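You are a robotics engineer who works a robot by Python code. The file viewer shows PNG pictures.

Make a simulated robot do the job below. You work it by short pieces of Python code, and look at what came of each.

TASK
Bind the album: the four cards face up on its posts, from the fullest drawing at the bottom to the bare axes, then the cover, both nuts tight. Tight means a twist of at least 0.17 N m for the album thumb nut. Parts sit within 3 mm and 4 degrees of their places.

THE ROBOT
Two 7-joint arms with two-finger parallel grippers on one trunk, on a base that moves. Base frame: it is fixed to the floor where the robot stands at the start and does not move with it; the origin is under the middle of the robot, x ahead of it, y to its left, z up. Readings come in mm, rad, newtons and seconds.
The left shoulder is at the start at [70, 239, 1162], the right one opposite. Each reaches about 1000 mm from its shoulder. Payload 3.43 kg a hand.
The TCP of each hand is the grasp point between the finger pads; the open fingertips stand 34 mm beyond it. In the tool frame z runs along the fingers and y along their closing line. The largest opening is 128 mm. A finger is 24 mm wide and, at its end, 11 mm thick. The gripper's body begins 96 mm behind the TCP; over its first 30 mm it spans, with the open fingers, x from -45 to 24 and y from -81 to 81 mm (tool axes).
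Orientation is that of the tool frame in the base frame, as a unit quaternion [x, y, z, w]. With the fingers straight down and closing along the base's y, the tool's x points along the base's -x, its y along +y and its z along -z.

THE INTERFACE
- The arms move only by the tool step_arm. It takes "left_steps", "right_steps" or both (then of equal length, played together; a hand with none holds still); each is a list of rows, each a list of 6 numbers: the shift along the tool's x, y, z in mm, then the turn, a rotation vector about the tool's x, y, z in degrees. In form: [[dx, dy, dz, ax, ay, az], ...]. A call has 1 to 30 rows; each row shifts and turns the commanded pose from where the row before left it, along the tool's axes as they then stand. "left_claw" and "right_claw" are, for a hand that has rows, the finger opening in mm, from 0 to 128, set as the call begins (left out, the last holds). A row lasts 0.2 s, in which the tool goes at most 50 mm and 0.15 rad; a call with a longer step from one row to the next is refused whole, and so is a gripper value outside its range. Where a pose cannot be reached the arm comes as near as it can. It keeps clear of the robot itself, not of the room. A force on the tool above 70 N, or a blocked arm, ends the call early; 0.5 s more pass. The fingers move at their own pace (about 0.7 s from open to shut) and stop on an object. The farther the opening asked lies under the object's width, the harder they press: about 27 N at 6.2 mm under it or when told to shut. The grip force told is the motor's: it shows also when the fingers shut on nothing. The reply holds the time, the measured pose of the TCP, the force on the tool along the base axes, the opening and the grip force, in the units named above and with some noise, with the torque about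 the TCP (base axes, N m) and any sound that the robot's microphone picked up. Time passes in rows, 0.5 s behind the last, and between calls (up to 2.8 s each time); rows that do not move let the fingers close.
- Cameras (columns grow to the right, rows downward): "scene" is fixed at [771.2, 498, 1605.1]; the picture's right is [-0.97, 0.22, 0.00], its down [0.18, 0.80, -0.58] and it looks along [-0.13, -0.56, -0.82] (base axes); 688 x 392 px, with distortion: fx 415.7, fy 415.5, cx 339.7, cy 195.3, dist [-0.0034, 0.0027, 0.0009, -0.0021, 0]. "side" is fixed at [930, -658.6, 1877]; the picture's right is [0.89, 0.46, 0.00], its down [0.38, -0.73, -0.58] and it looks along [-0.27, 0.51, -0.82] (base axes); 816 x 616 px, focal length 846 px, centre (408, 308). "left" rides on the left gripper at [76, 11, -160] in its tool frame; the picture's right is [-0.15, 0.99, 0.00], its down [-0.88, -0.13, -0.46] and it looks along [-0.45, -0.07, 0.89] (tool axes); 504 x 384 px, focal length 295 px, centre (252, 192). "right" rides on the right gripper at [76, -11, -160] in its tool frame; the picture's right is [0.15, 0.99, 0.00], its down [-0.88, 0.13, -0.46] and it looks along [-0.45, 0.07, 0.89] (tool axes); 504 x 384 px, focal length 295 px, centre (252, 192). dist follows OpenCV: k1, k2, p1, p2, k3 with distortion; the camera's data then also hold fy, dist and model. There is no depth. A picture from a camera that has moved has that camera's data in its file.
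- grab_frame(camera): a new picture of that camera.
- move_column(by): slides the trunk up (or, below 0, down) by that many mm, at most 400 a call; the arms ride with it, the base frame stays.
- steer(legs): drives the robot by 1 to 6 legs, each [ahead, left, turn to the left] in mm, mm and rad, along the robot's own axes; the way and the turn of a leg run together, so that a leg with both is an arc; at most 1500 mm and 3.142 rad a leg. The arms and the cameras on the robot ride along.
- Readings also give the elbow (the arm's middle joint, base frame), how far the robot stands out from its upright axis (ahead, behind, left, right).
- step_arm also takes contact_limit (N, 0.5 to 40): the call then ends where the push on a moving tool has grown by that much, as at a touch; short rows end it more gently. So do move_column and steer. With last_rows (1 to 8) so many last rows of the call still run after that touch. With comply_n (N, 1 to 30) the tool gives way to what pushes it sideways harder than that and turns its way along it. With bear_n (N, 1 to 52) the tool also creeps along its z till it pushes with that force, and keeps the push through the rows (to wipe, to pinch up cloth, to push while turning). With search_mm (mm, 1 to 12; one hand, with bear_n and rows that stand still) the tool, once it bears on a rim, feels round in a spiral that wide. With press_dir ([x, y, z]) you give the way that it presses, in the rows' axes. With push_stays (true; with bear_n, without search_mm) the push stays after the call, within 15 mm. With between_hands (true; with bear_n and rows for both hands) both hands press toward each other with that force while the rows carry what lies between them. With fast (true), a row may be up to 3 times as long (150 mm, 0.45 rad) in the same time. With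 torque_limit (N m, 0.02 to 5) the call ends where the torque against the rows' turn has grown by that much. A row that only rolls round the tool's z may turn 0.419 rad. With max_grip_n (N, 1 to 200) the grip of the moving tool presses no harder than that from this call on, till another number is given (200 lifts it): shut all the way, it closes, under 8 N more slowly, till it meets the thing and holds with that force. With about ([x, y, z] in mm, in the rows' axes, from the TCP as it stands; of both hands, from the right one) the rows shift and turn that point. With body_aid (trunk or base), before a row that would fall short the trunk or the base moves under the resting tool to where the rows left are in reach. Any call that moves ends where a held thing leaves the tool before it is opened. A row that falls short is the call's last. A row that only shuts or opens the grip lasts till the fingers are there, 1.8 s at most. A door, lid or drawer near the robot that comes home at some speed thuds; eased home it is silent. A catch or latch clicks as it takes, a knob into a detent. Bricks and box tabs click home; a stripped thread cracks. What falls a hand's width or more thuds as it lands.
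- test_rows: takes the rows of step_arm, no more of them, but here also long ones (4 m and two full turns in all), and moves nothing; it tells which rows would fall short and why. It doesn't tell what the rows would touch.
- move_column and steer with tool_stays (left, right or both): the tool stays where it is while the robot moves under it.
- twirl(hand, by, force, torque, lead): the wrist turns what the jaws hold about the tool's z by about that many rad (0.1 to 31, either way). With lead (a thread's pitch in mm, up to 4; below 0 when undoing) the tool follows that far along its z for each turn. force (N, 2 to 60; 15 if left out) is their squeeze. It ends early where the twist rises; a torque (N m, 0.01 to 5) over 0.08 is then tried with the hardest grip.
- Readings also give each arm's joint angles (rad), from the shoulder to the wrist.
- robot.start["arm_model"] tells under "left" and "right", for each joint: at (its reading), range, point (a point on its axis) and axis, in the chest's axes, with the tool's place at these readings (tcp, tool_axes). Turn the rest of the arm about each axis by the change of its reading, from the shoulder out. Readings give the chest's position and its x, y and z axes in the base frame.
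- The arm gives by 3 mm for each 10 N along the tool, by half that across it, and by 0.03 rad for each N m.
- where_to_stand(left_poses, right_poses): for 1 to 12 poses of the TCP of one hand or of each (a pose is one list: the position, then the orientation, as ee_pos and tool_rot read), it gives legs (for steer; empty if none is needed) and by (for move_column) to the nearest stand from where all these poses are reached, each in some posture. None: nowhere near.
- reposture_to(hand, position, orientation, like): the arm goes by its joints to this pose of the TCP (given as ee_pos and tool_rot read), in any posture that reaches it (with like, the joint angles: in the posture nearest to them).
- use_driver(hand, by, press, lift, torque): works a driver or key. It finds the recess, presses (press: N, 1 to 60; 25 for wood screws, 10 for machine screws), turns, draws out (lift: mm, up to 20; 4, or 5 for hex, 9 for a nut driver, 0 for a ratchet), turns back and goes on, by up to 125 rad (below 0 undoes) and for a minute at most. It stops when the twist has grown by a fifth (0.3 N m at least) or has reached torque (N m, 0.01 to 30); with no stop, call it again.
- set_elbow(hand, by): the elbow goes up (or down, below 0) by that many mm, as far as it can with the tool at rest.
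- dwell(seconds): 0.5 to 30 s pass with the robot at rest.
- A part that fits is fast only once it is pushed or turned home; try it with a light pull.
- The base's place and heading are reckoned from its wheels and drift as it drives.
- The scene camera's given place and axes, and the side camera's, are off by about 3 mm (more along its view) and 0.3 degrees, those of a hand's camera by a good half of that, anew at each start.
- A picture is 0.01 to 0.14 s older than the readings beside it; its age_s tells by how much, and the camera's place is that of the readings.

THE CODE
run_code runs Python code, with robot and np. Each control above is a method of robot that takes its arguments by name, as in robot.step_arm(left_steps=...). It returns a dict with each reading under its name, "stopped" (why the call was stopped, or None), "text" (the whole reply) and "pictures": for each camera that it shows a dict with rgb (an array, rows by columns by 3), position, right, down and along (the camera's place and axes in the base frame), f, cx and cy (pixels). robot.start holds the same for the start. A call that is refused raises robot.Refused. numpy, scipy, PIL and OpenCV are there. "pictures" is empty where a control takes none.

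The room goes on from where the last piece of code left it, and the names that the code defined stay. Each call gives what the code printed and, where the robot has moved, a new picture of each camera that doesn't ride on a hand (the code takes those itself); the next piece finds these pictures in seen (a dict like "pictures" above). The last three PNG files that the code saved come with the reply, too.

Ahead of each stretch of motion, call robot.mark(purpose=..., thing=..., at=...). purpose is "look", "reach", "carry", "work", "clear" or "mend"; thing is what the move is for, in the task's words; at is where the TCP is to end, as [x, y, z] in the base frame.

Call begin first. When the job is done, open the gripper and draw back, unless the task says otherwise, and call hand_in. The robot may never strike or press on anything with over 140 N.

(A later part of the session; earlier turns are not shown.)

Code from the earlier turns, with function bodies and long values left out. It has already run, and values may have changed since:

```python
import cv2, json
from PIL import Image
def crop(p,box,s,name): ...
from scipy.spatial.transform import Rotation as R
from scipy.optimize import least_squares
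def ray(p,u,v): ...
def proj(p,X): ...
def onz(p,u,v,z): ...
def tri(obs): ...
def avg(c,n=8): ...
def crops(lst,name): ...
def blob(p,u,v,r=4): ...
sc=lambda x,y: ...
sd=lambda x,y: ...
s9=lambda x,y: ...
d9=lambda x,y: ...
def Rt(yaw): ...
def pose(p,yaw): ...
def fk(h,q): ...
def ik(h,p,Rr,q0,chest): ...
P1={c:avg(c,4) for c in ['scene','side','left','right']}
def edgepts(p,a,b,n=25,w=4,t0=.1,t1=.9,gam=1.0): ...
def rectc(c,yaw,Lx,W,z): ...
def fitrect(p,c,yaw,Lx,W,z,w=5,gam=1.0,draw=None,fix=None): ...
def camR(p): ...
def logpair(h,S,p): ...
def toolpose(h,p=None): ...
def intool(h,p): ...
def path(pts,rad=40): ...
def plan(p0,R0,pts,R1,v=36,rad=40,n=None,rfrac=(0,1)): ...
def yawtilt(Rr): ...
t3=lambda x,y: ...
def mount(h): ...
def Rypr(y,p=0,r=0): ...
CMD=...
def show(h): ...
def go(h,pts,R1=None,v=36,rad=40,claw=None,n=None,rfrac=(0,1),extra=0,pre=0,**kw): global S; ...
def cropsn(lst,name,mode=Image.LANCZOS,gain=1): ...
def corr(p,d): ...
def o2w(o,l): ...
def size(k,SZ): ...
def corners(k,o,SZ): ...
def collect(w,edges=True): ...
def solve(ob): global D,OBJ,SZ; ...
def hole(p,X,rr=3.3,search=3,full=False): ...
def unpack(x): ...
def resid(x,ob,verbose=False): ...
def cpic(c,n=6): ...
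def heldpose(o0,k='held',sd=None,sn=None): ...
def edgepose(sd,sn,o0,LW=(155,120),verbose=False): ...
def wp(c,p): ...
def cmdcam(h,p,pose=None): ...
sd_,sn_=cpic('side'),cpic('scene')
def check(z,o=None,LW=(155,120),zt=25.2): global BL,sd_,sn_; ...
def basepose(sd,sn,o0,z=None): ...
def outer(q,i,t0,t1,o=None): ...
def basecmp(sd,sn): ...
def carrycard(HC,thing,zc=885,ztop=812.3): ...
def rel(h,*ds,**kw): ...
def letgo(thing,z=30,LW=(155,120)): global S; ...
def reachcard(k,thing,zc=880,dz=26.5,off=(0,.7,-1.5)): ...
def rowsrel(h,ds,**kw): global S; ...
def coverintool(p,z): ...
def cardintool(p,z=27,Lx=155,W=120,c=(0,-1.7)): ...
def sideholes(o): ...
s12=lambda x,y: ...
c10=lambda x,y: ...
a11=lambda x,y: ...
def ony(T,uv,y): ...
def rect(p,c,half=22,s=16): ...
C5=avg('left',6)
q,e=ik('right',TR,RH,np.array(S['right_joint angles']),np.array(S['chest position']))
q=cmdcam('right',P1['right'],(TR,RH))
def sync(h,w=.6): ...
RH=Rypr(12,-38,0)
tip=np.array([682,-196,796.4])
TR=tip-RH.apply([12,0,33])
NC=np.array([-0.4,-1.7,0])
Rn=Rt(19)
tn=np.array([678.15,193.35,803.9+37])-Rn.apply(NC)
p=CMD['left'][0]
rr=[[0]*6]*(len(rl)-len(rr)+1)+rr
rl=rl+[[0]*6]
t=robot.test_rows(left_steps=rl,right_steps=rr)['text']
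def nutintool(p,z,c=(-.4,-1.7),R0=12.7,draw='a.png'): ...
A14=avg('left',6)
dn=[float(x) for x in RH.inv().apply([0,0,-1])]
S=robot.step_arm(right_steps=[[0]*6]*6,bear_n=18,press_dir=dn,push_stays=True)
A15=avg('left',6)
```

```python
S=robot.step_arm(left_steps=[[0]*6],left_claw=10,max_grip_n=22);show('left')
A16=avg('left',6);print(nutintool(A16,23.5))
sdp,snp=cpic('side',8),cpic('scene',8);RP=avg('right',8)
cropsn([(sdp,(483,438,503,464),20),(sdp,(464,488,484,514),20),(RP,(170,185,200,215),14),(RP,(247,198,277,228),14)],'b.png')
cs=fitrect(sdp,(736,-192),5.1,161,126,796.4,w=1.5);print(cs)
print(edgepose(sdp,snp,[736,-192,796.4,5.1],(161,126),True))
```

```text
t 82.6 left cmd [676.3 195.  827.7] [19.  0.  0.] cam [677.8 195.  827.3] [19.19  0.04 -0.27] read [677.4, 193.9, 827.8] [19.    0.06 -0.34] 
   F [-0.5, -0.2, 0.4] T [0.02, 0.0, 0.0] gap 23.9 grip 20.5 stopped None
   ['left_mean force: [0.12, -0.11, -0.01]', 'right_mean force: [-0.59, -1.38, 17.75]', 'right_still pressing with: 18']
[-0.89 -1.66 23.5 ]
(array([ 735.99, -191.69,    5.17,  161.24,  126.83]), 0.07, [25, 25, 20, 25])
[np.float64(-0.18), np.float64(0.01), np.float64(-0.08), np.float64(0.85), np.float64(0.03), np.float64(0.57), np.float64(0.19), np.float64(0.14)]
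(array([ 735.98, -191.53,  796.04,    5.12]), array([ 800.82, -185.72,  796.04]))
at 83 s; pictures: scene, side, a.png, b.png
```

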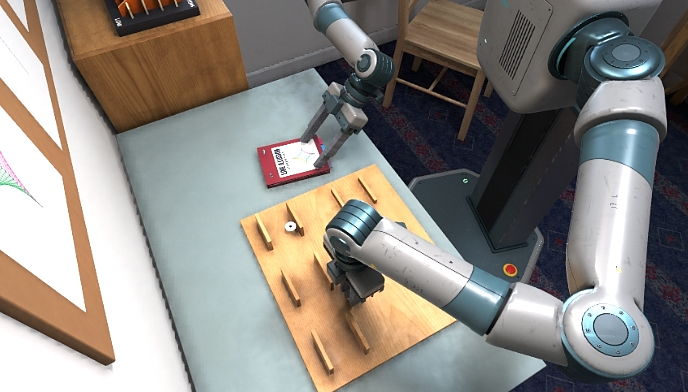

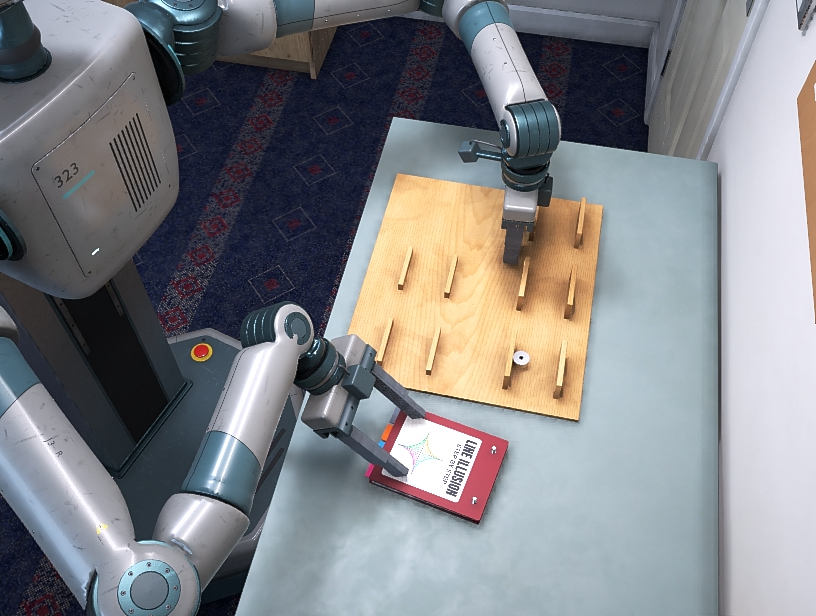

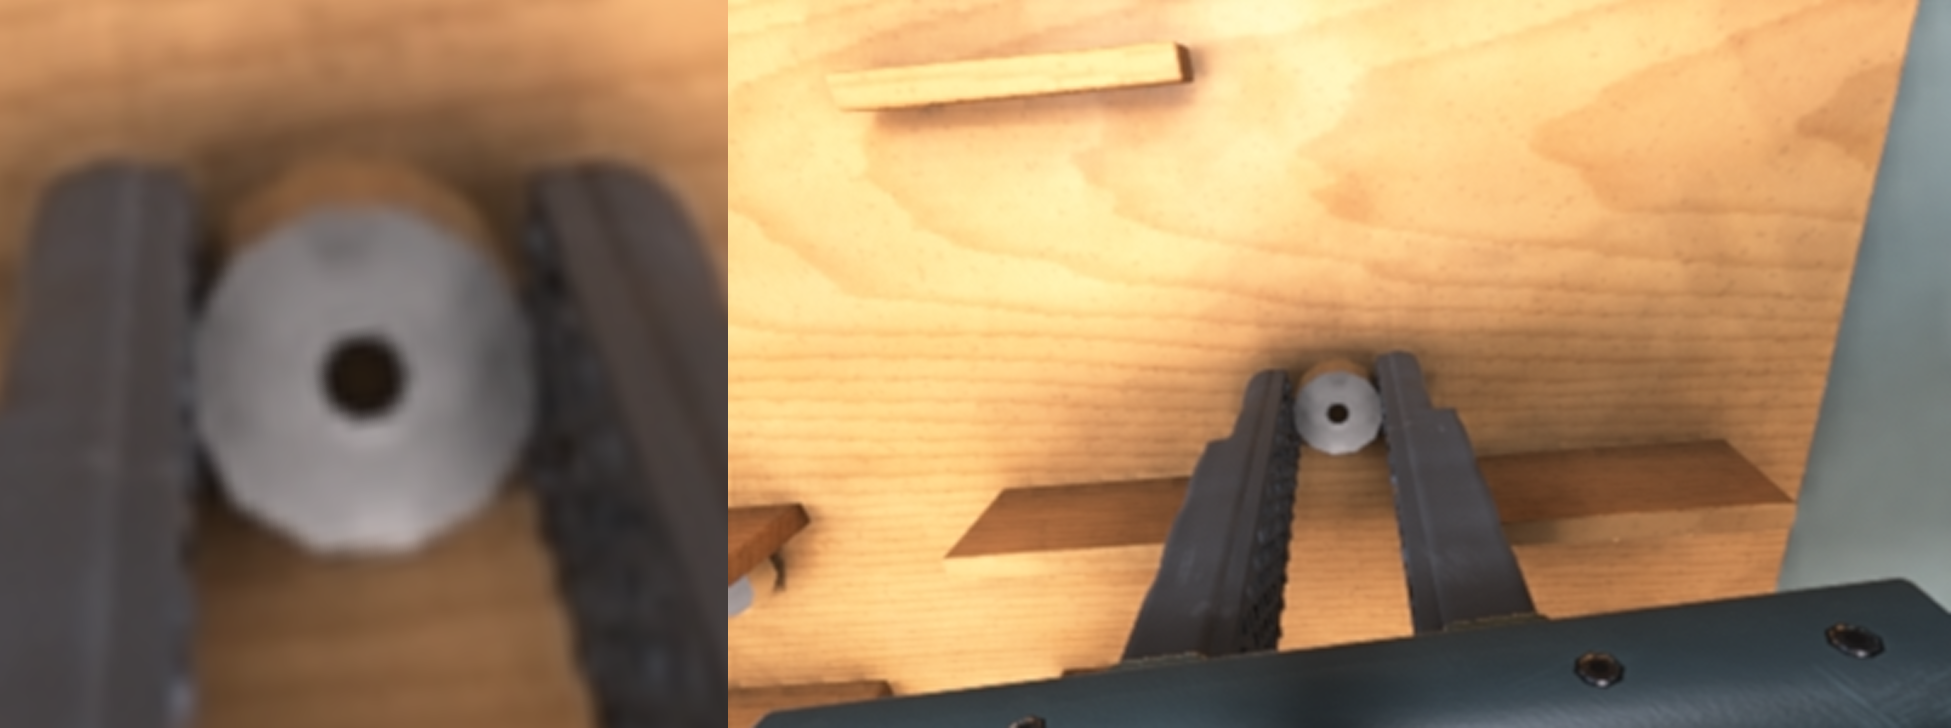

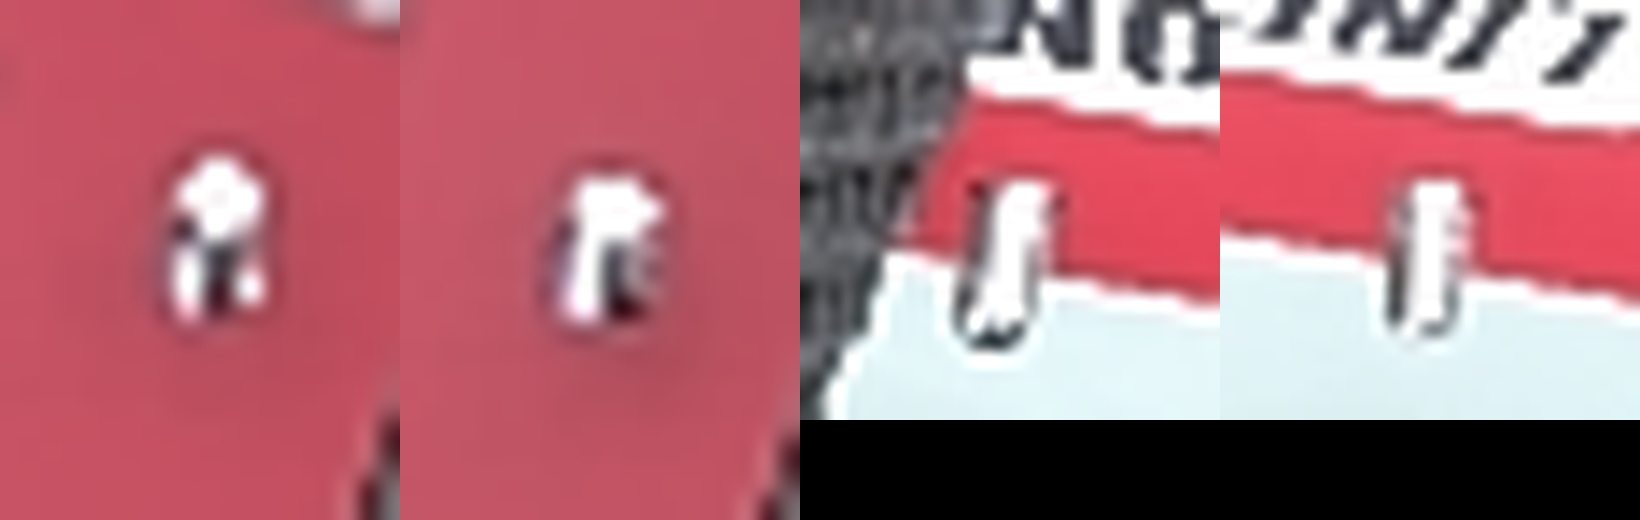

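```python
PO=[np.array([804.35,-225.95,807]),np.array([797.15,-146.25,807])]
sync('left');Rn=Rt(5.1);NC=np.array([-.85,-1.68,0]);tg=PO[0]+[0,0,42]-Rn.apply(NC);p=CMD['left'][0]
pts=[(p[0],p[1],884),(795,-100,884),(tg[0],tg[1],875),tg]
t=robot.test_rows(left_steps=plan(*CMD['left'],pts,Rn,rad=22,rfrac=(.12,.85)))['text'];print(t);assert 'every row' in t
robot.mark(purpose='carry',thing='first album thumb nut',at=(tg-[0,0,6]).tolist())
go('left',pts,Rn,rad=22,rfrac=(.12,.85),extra=2)
def nutcheck(i,zt):
    global AL,RL,sd_,sn_
    AL=avg('left',6);RL=avg('right',6);sd_,sn_=cpic('side'),cpic('scene')
    print('nut in tool',nutintool(AL,zt))
    u,v=np.round(proj(sd_,PO[i])).astype(int);a,b=[(185,208),(262,221)][i]
    cropsn([(RL,(a-30,b-25,a+30,b+35),12),(sd_,(u-30,v-35,u+30,v+25),12)],'b.png')
nutcheck(0,23.5)
```

```text
every row is in reach
t 87.5 left cmd [ 803.4 -224.4  849. ] [5.1 0.  0. ] cam [ 804.6 -223.   847.8] [ 5.34 -0.35 -0.02] read [805.5, -223.5, 847.6] [ 5.27 -0.23 -0.01] 
   F [-0.3, 0.1, -0.5] T [0.0, 0.0, -0.01] gap 24.2 grip 19.9 stopped None
   ['left_mean force: [0.06, -0.1, -0.25]', 'right_mean force: [0.17, 1.13, 17.84]', 'right_still pressing with: 18']
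nut in tool [-0.87 -1.67 23.5 ]
at 87 s; pictures: scene, side, a.png, b.png
```

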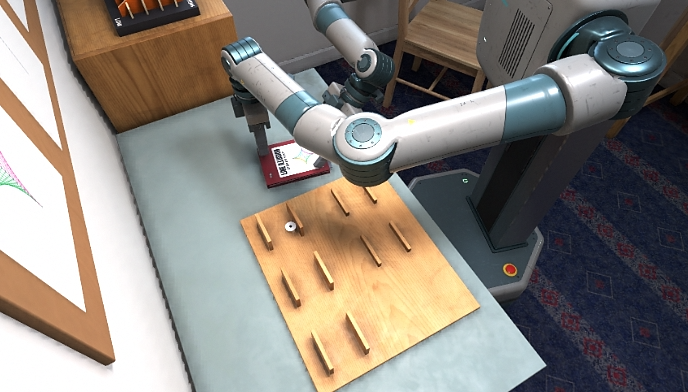

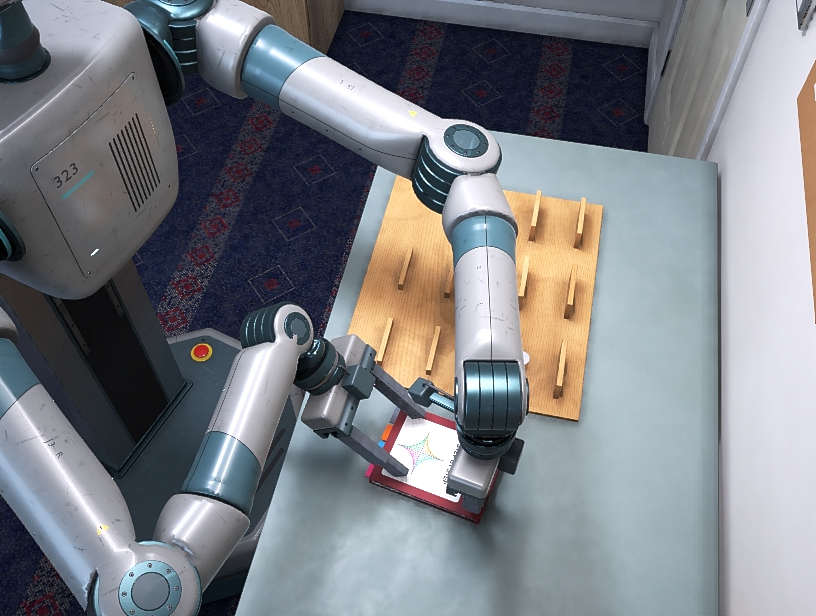

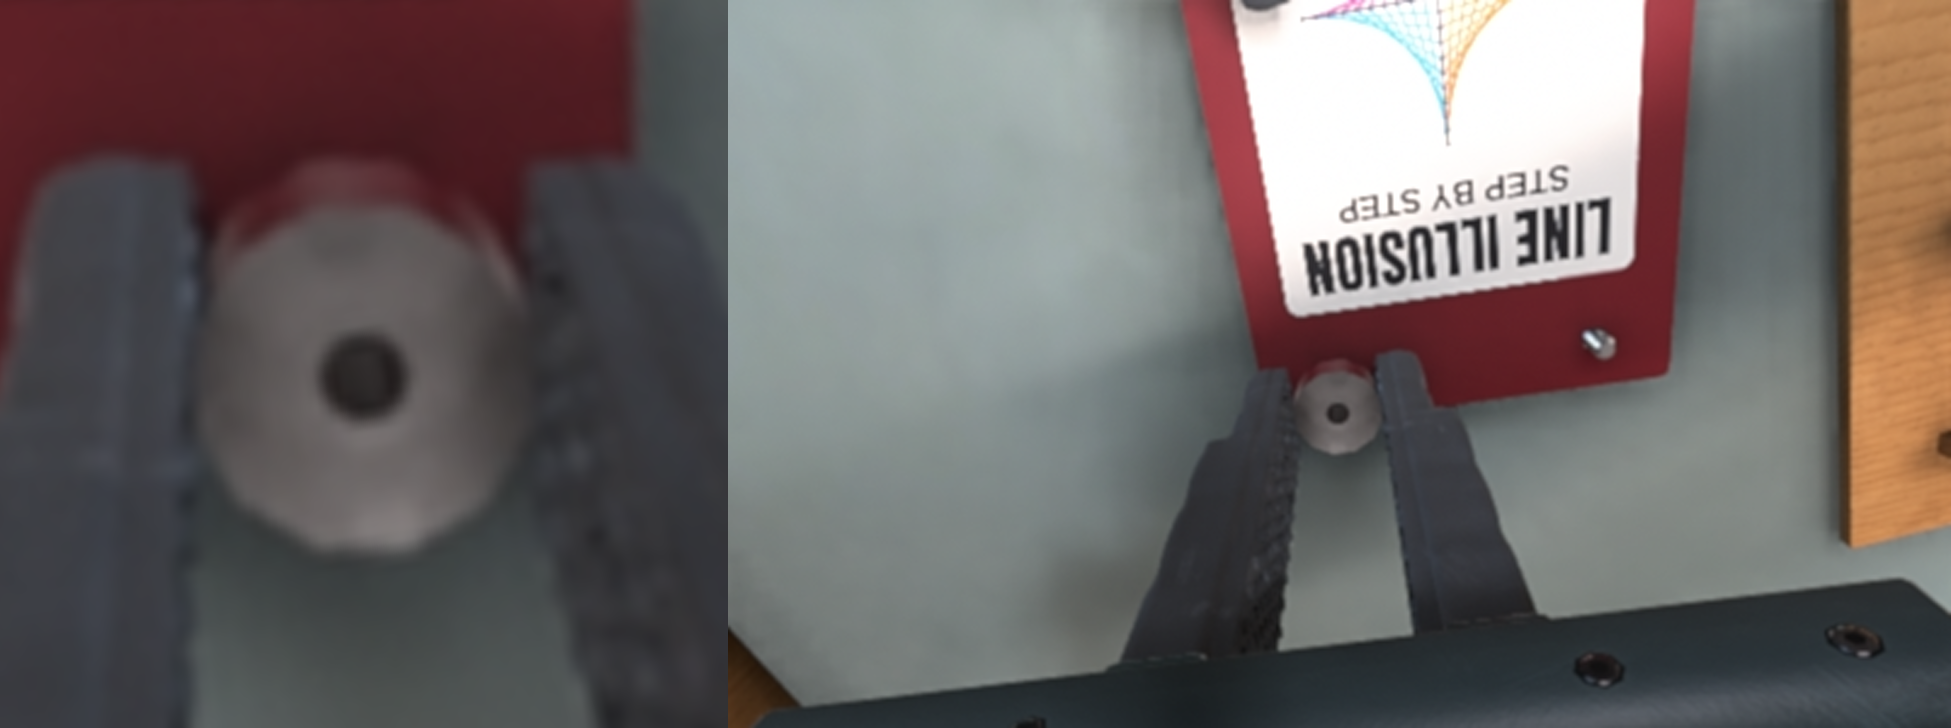

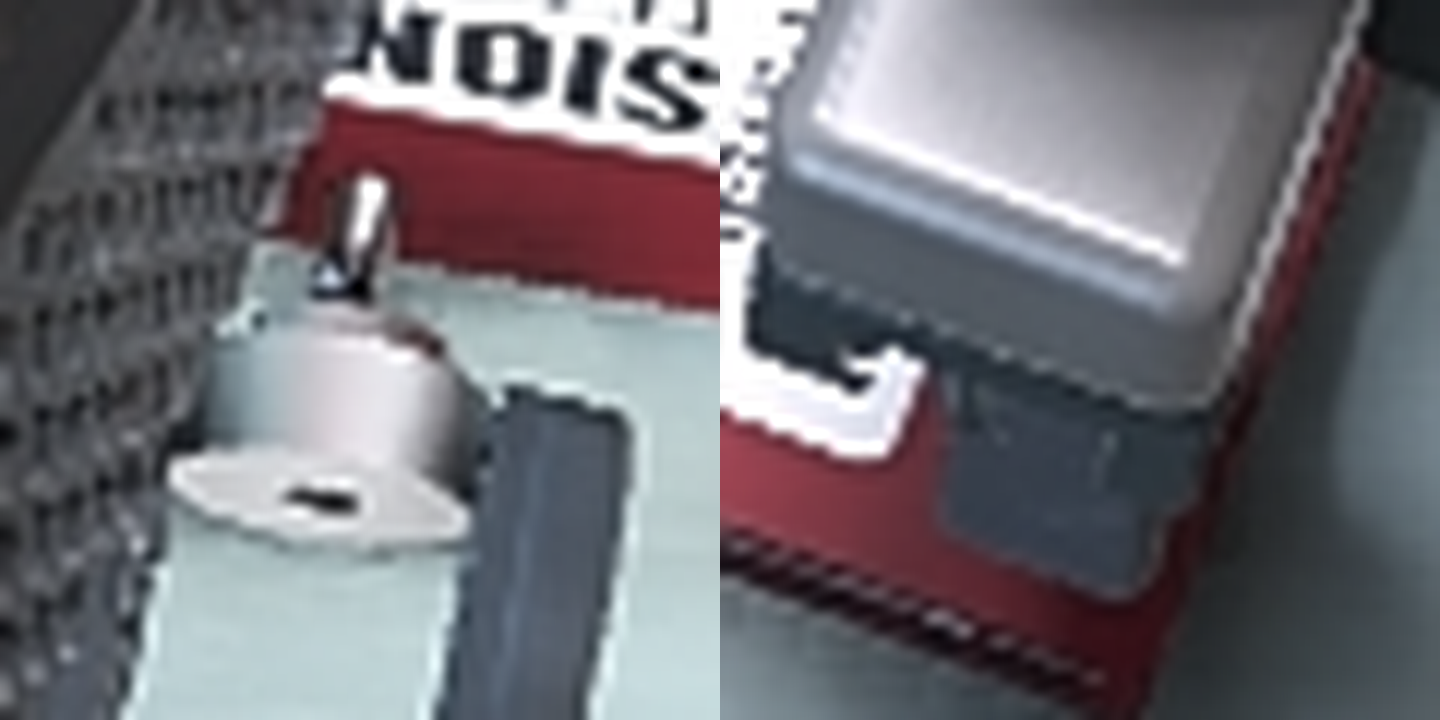

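```python
def coverloc(p,i,z,Rr):
    # camera in a level frame with the tool at the origin and the tool's yaw kept
    q=cmdcam('left',p,(np.zeros(3),Rr));c=-o2w([0,0,0,5.15],[65.1,(-40,40)[i],0])+Rr.apply(NC);yaw=5.15
    for it in range(3):
        E={}
        cs=o2w([c[0],c[1],-z,yaw],[[80.5,-63,0],[80.5,63,0],[-80.5,63,0],[-80.5,-63,0]])
        for k,t0,t1 in [(0,.5,.95) if i==0 else (0,.05,.5),(1,.15,.65),(3,.35,.85)]:
            a,b=cs[k],cs[(k+1)%4];e=edgepts(q,proj(q,a+(b-a)*t0),proj(q,a+(b-a)*t1),t0=0,t1=1,w=4 if it==0 else 2,gam=2.2)
            E[k]=np.array([onz(q,*m,-z) for m in e])
        def f(x):
            u=o2w([0,0,0,x[2]],[1,0,0]);v=o2w([0,0,0,x[2]],[0,1,0]);c=np.r_[x[:2],0]
            return np.r_[(E[0]-c)@u-80.5,(E[1]-c)@v-x[3]/2,(E[3]-c)@v+x[3]/2]
        x=least_squares(f,[c[0],c[1],yaw,126],loss='cauchy',f_scale=.3).x;c=x[:2];yaw=x[2]
    return q,x,o2w([c[0],c[1],-z,yaw],[65.05,(-40,40)[i],0])
Rr=Rypr(5.3,-.29,0)
for z in(51.3,52):
    q,x,hc=coverloc(AL,0,z,Rr);print(z,x.round(2),'hole',hc.round(2),'nut',Rr.apply([-.87,-1.67,38]).round(2))
q,x,hc=coverloc(AL,0,51.3,Rr)
o=[x[0],x[1],-51.3,x[2]]
Image.fromarray(np.hstack([rect(q,o2w(o,[65.05,40,dz]),half=12,s=25) for dz in(0,10.6)])).save('a.png')
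# posts in the cover's frame from the earlier picture
q5=cmdcam('left',C5,(np.zeros(3),Rypr(5.12,.4,-.25)));x5,_,_=fitrect(q5,(1,-1.7),5.2,161,126,-51.9,w=3,gam=2.2);print(x5)
Image.fromarray(np.hstack([rect(q5,o2w([x5[0],x5[1],-51.9,x5[2]],[65.05,y,dz]),half=10,s=20) for y in(-40,40) for dz in(0,10.6)])).save('b.png')
```

```text
51.3 [-68.22  31.44   5.15 126.58] hole [  0.16  -2.56 -51.3 ] nut [  1.21  -1.56 -38.  ]
52 [-67.92  31.56   5.15 127.01] hole [  0.45  -2.44 -52.  ] nut [  1.21  -1.56 -38.  ]
[  0.95  -1.94   5.28 160.81 125.97]
at 87 s; pictures: a.png, b.png
```

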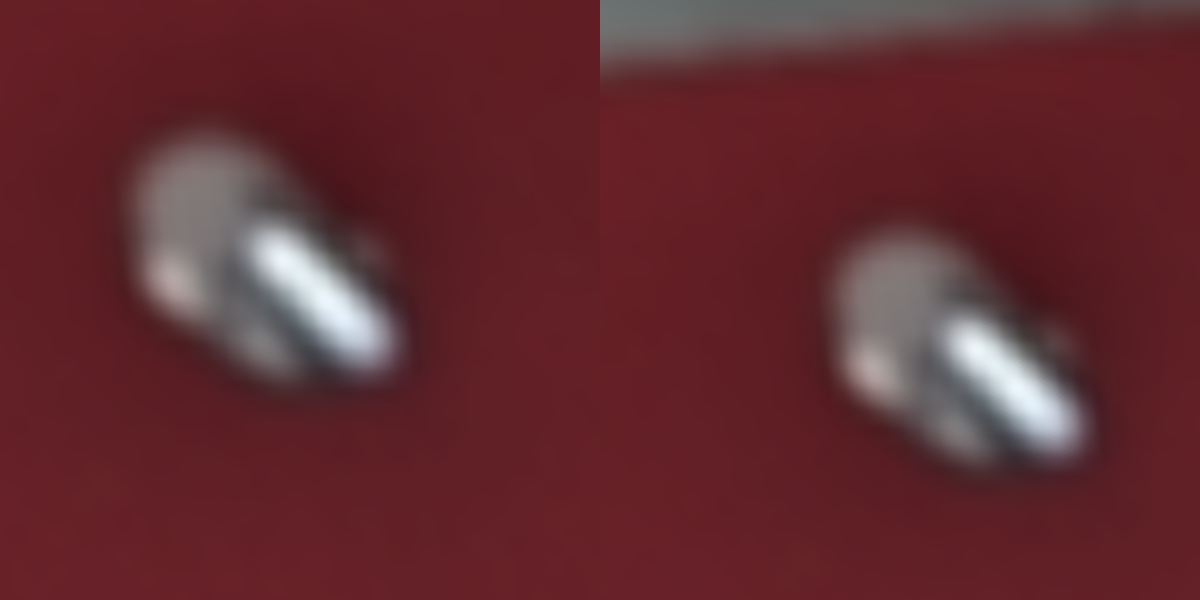

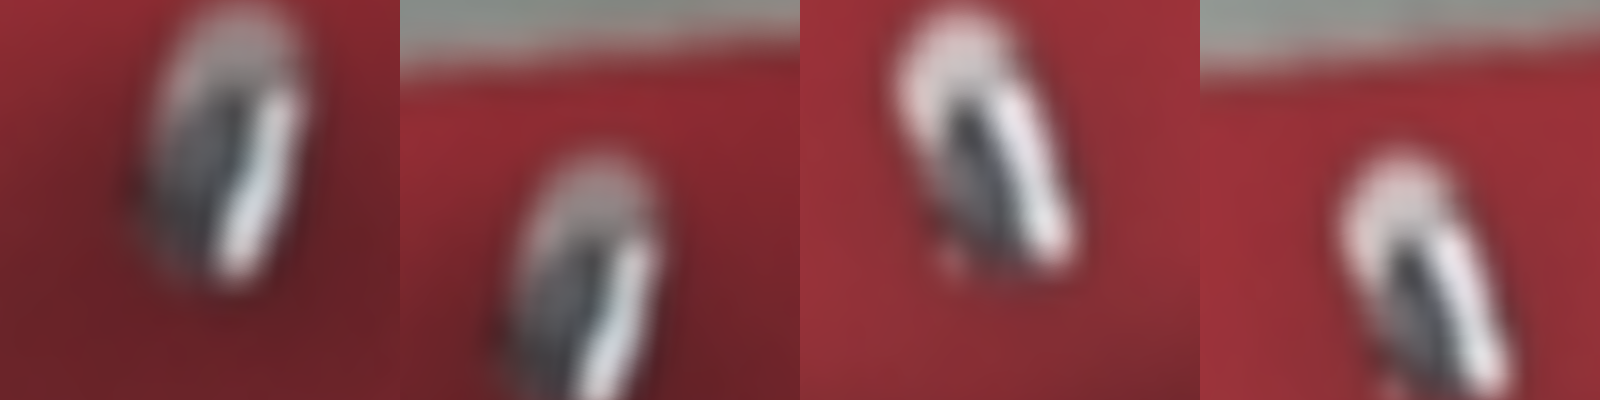

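```python
sync('left',.8)
rel('left',(-1.2,-1.25,-1.2),R1=Rt(5.2),n=2,extra=2)
def nutoff(i,zt,h=14.5):
    global AL
    x,Rr=toolpose('left');Rr=R.concatenate([Rr,R.from_quat(S['left_tool_rot'])]).mean();z=(x[2]+S['left_ee_pos'][2])/2-796.4
    q,c,hc=coverloc(AL,i,z,Rr);z2=(z+160)*126/c[3]-160;zz=(z+z2)/2;q,c,hc=coverloc(AL,i,zz,Rr)
    n=nutintool(AL,zt)+[0,0,h];print('height over cover',round(z,2),round(z2,2),'post-nut',(hc-Rr.apply(n)+[-.15,-.2,10.6]).round(2))
nutcheck(0,23.5);nutoff(0,23.5)
```

```text
t 88.3 left cmd [ 803.5 -224.7  846.8] [5.2 0.  0. ] cam [ 801.7 -225.3  847.8] [4.88 0.19 0.09] read [801.1, -224.9, 846.6] [4.81 0.11 0.12] 
   F [0.1, -0.2, -0.8] T [-0.03, 0.0, -0.01] gap 24.2 grip 20.0 stopped None
   ['left_mean force: [-0.25, 0.3, -0.01]', 'right_mean force: [0.27, 1.28, 17.7]', 'right_still pressing with: 18']
nut in tool [-0.85 -1.66 23.5 ]
height over cover 50.79 50.21 post-nut [ 1.42  0.   -1.9 ]
at 88 s; pictures: scene, side, b.png, a.png
```

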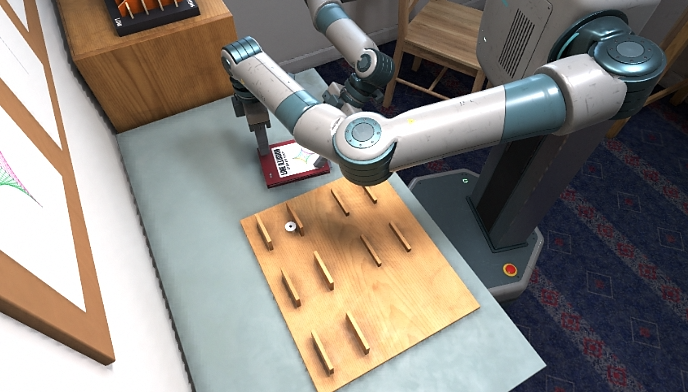

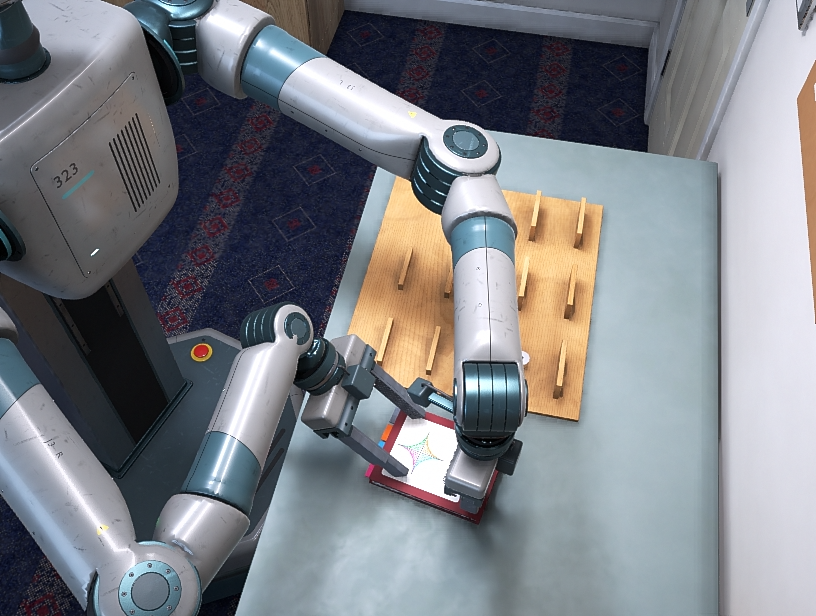

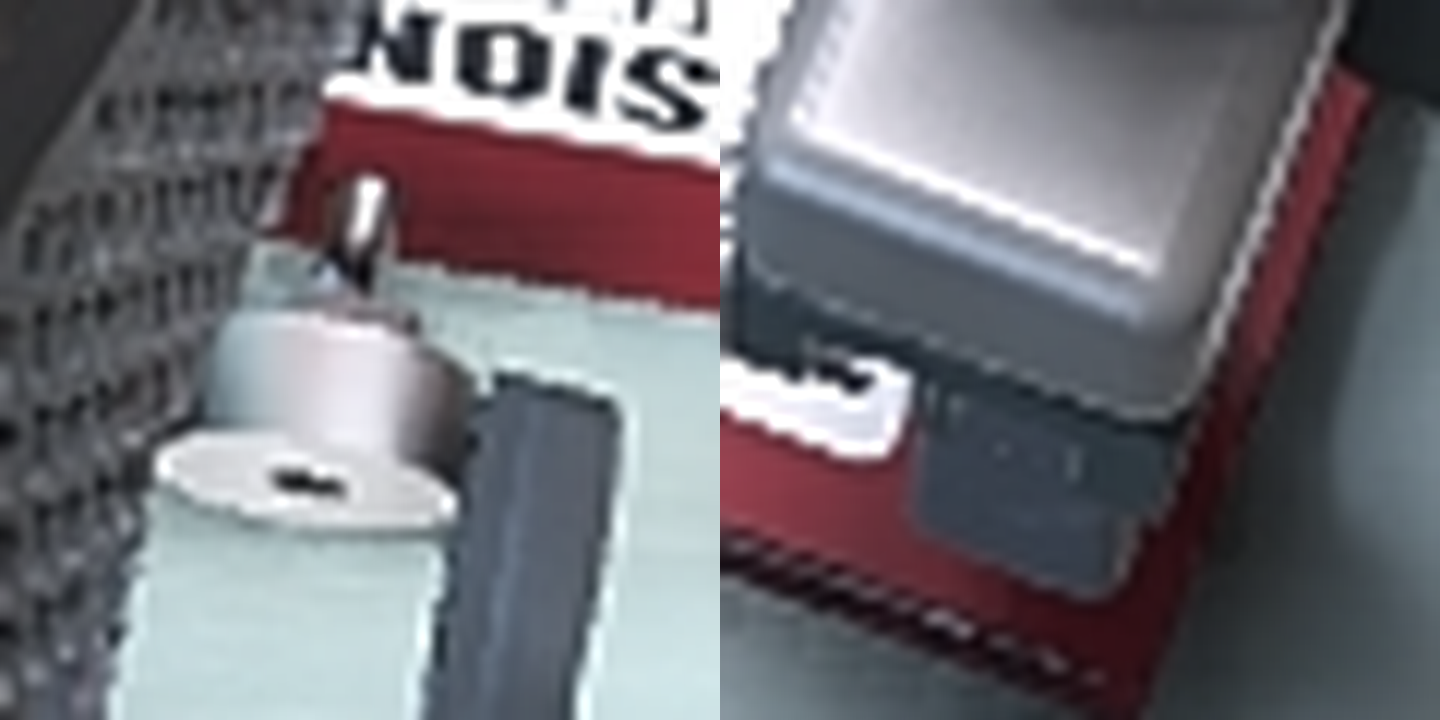

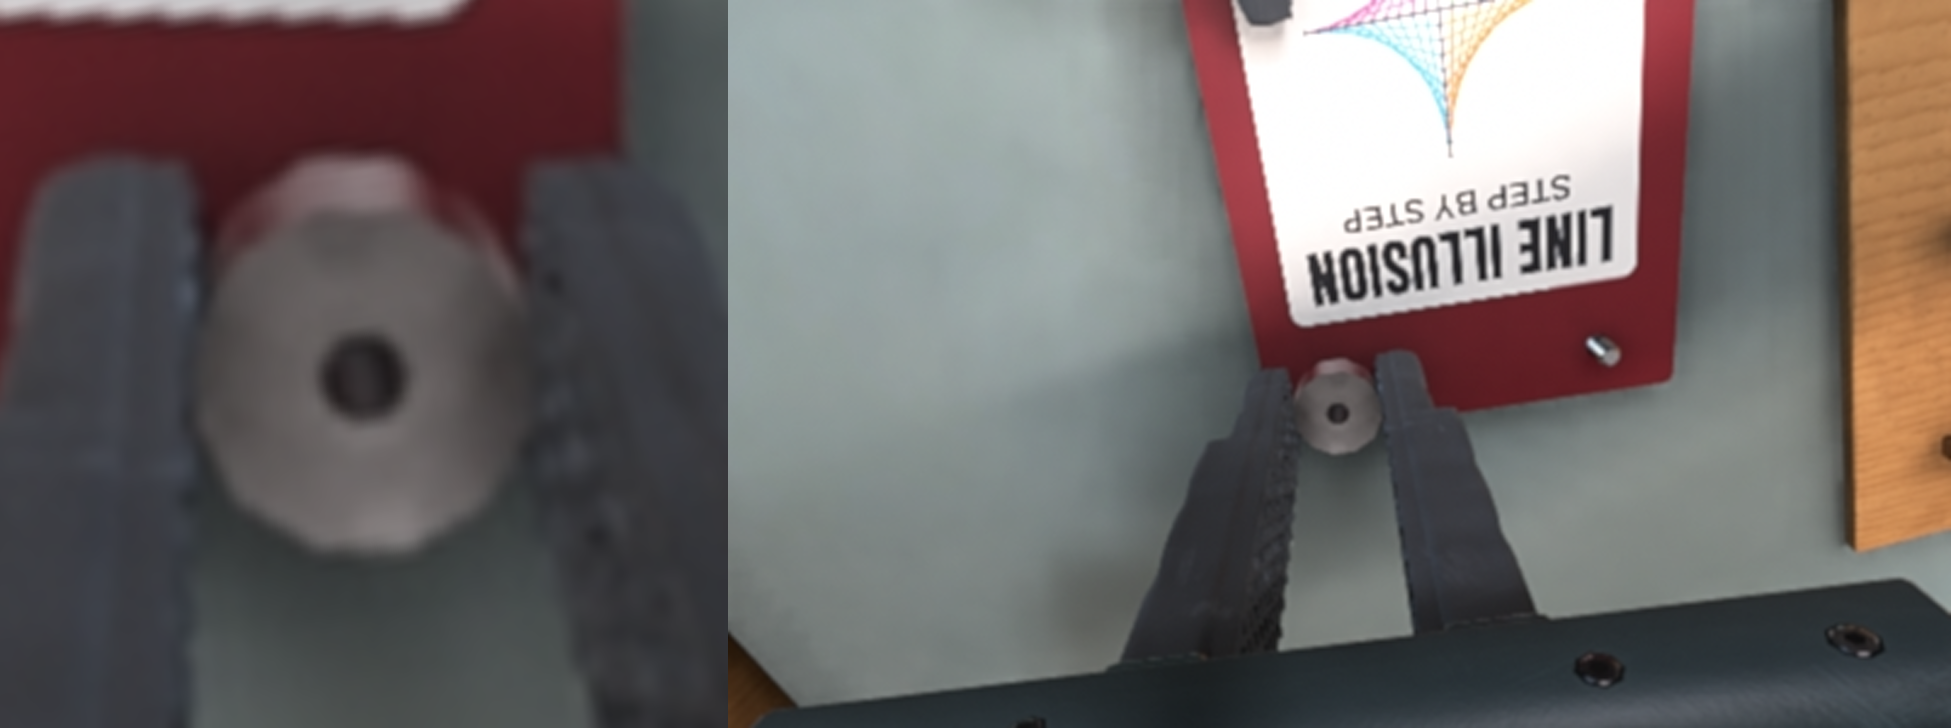

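```python
rel('left',(1.3,0,-1.2),n=2,extra=2)
nutcheck(0,23.5);nutoff(0,23.5)
```

```text
t 89.2 left cmd [ 804.8 -224.7  845.6] [5.2 0.  0. ] cam [ 803.9 -224.5  845.4] [4.91 0.23 0.14] read [803.8, -225.6, 847.1] [4.81 0.11 0.12] 
   F [-0.6, 0.1, -0.7] T [-0.01, 0.0, -0.01] gap 24.2 grip 19.7 stopped None
   ['left_mean force: [-0.15, 0.22, -0.52]', 'right_mean force: [-0.22, 1.09, 17.55]', 'right_still pressing with: 18']
nut in tool [-0.84 -1.7  23.5 ]
height over cover 49.86 49.35 post-nut [-0.2   0.83 -1.  ]
at 89 s; pictures: scene, side, b.png, a.png
```

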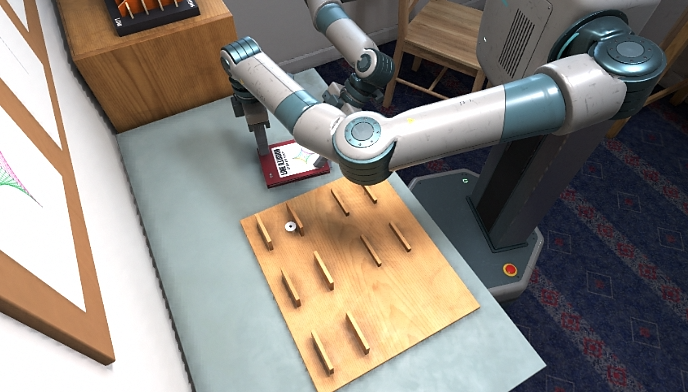

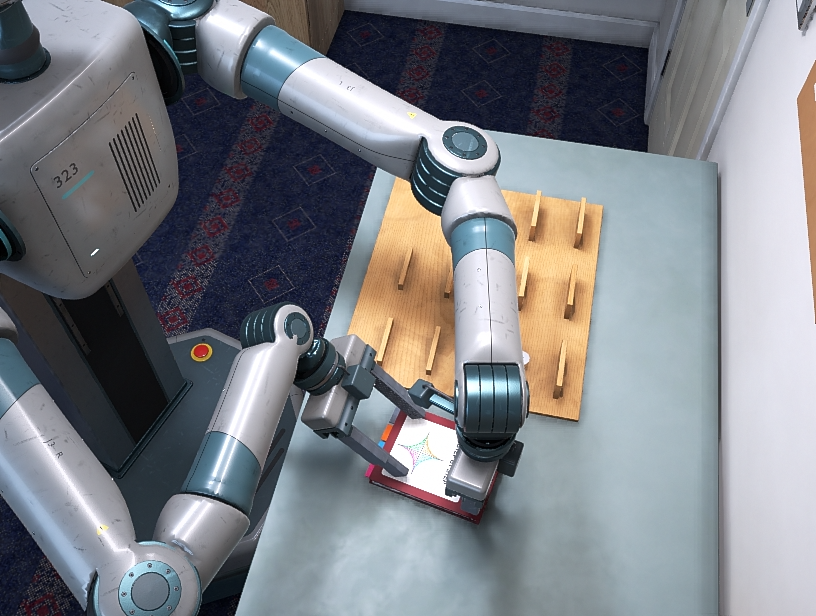

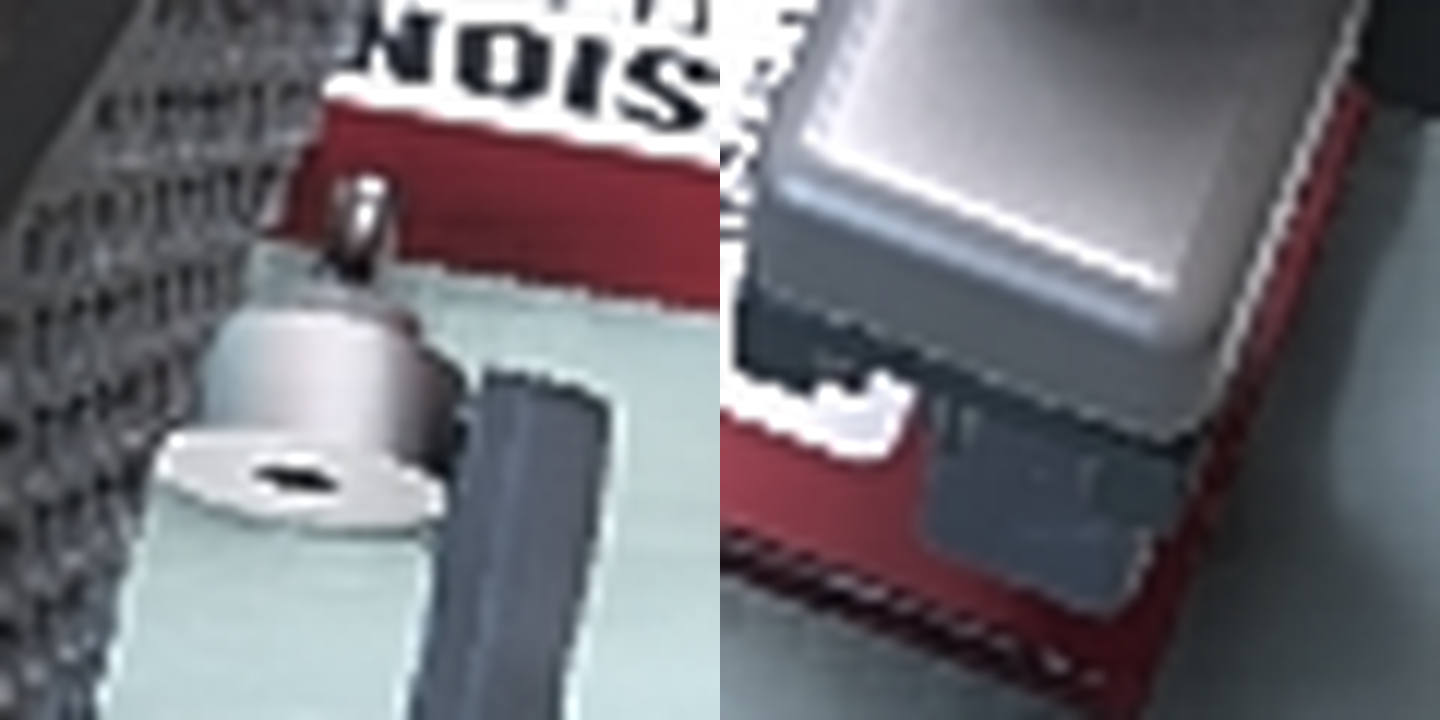

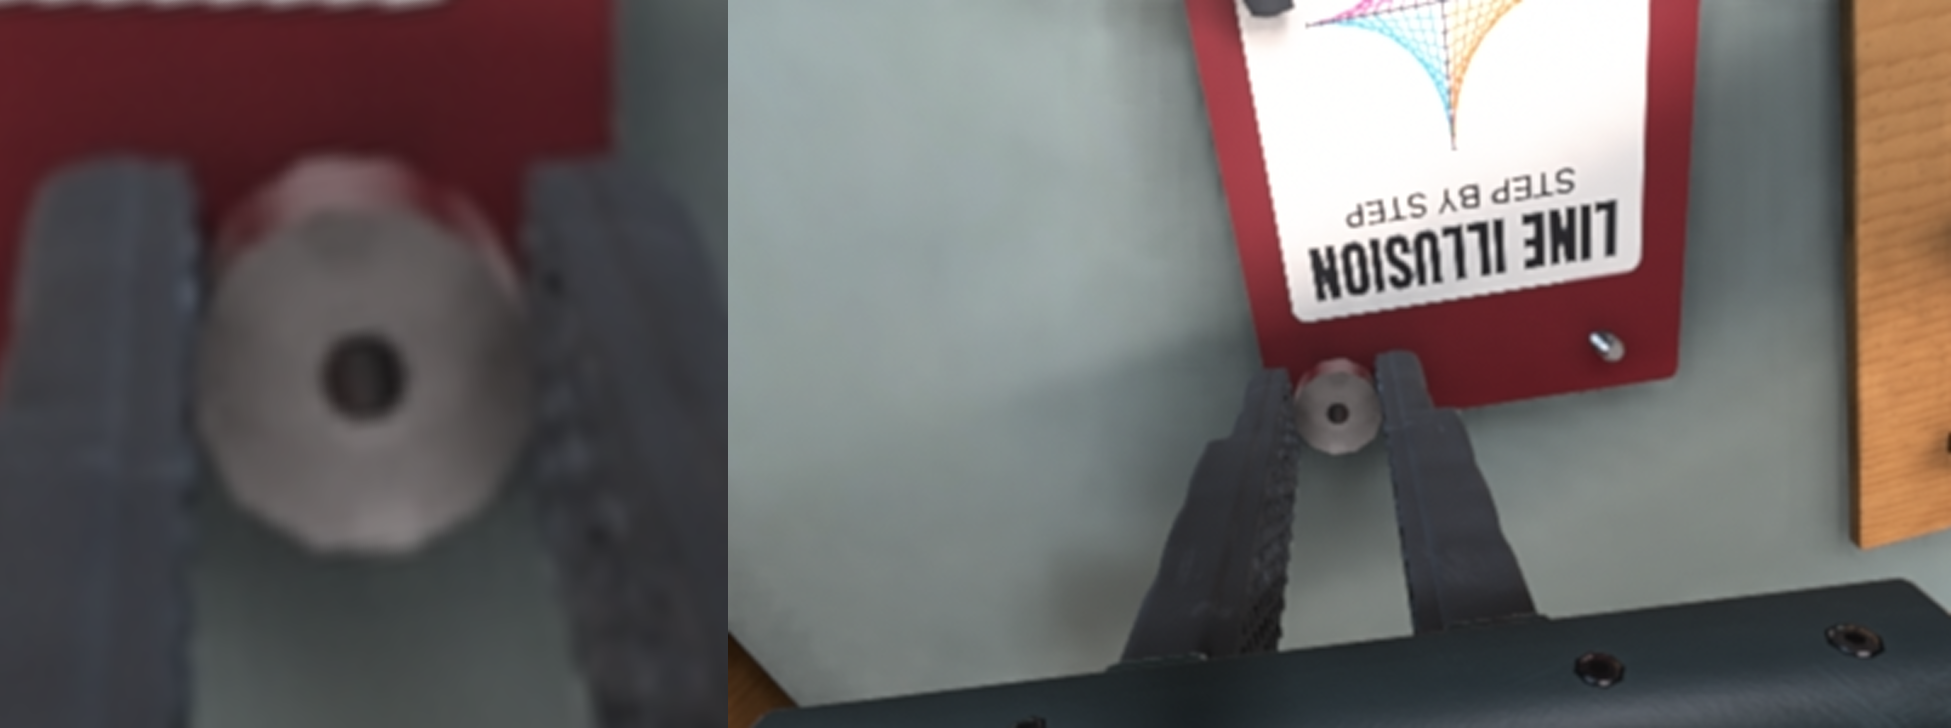

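```python
rowsrel('left',[(-.15,.75,-.4),(0,0,-1),(0,0,-1),(0,0,-1.2),(0,0,-1.2),(0,0,-1.2),(0,0,-1.2),(0,0,-1.2)],contact_limit=3)
nutcheck(0,23.5);nutoff(0,23.5)
```

```text
t 91.4 left cmd [ 804.7 -224.   837.2] [5.2 0.  0. ] cam [ 803.6 -224.6  838.8] [4.92 0.42 0.23] read [802.8, -224.1, 839.8] [4.82 0.22 0.12] 
   F [-1.9, -1.1, -0.2] T [0.0, 0.03, 0.04] gap 24.2 grip 19.6 stopped stopped in row 8 (left hand): the force on the tool changed by as much as was asked; the commanded pose now lies on the row's line, as far along as the tool got
   ['right_still pressing with: 18', "stopped in row 8 (left hand): the force on the tool changed by as much as was asked; the commanded pose now lies on the row's line, as far along as the tool got"]
nut in tool [-0.85 -1.65 23.5 ]
height over cover 42.88 42.52 post-nut [ 0.48 -0.13  5.91]
at 91 s; pictures: scene, side, b.png, a.png
```

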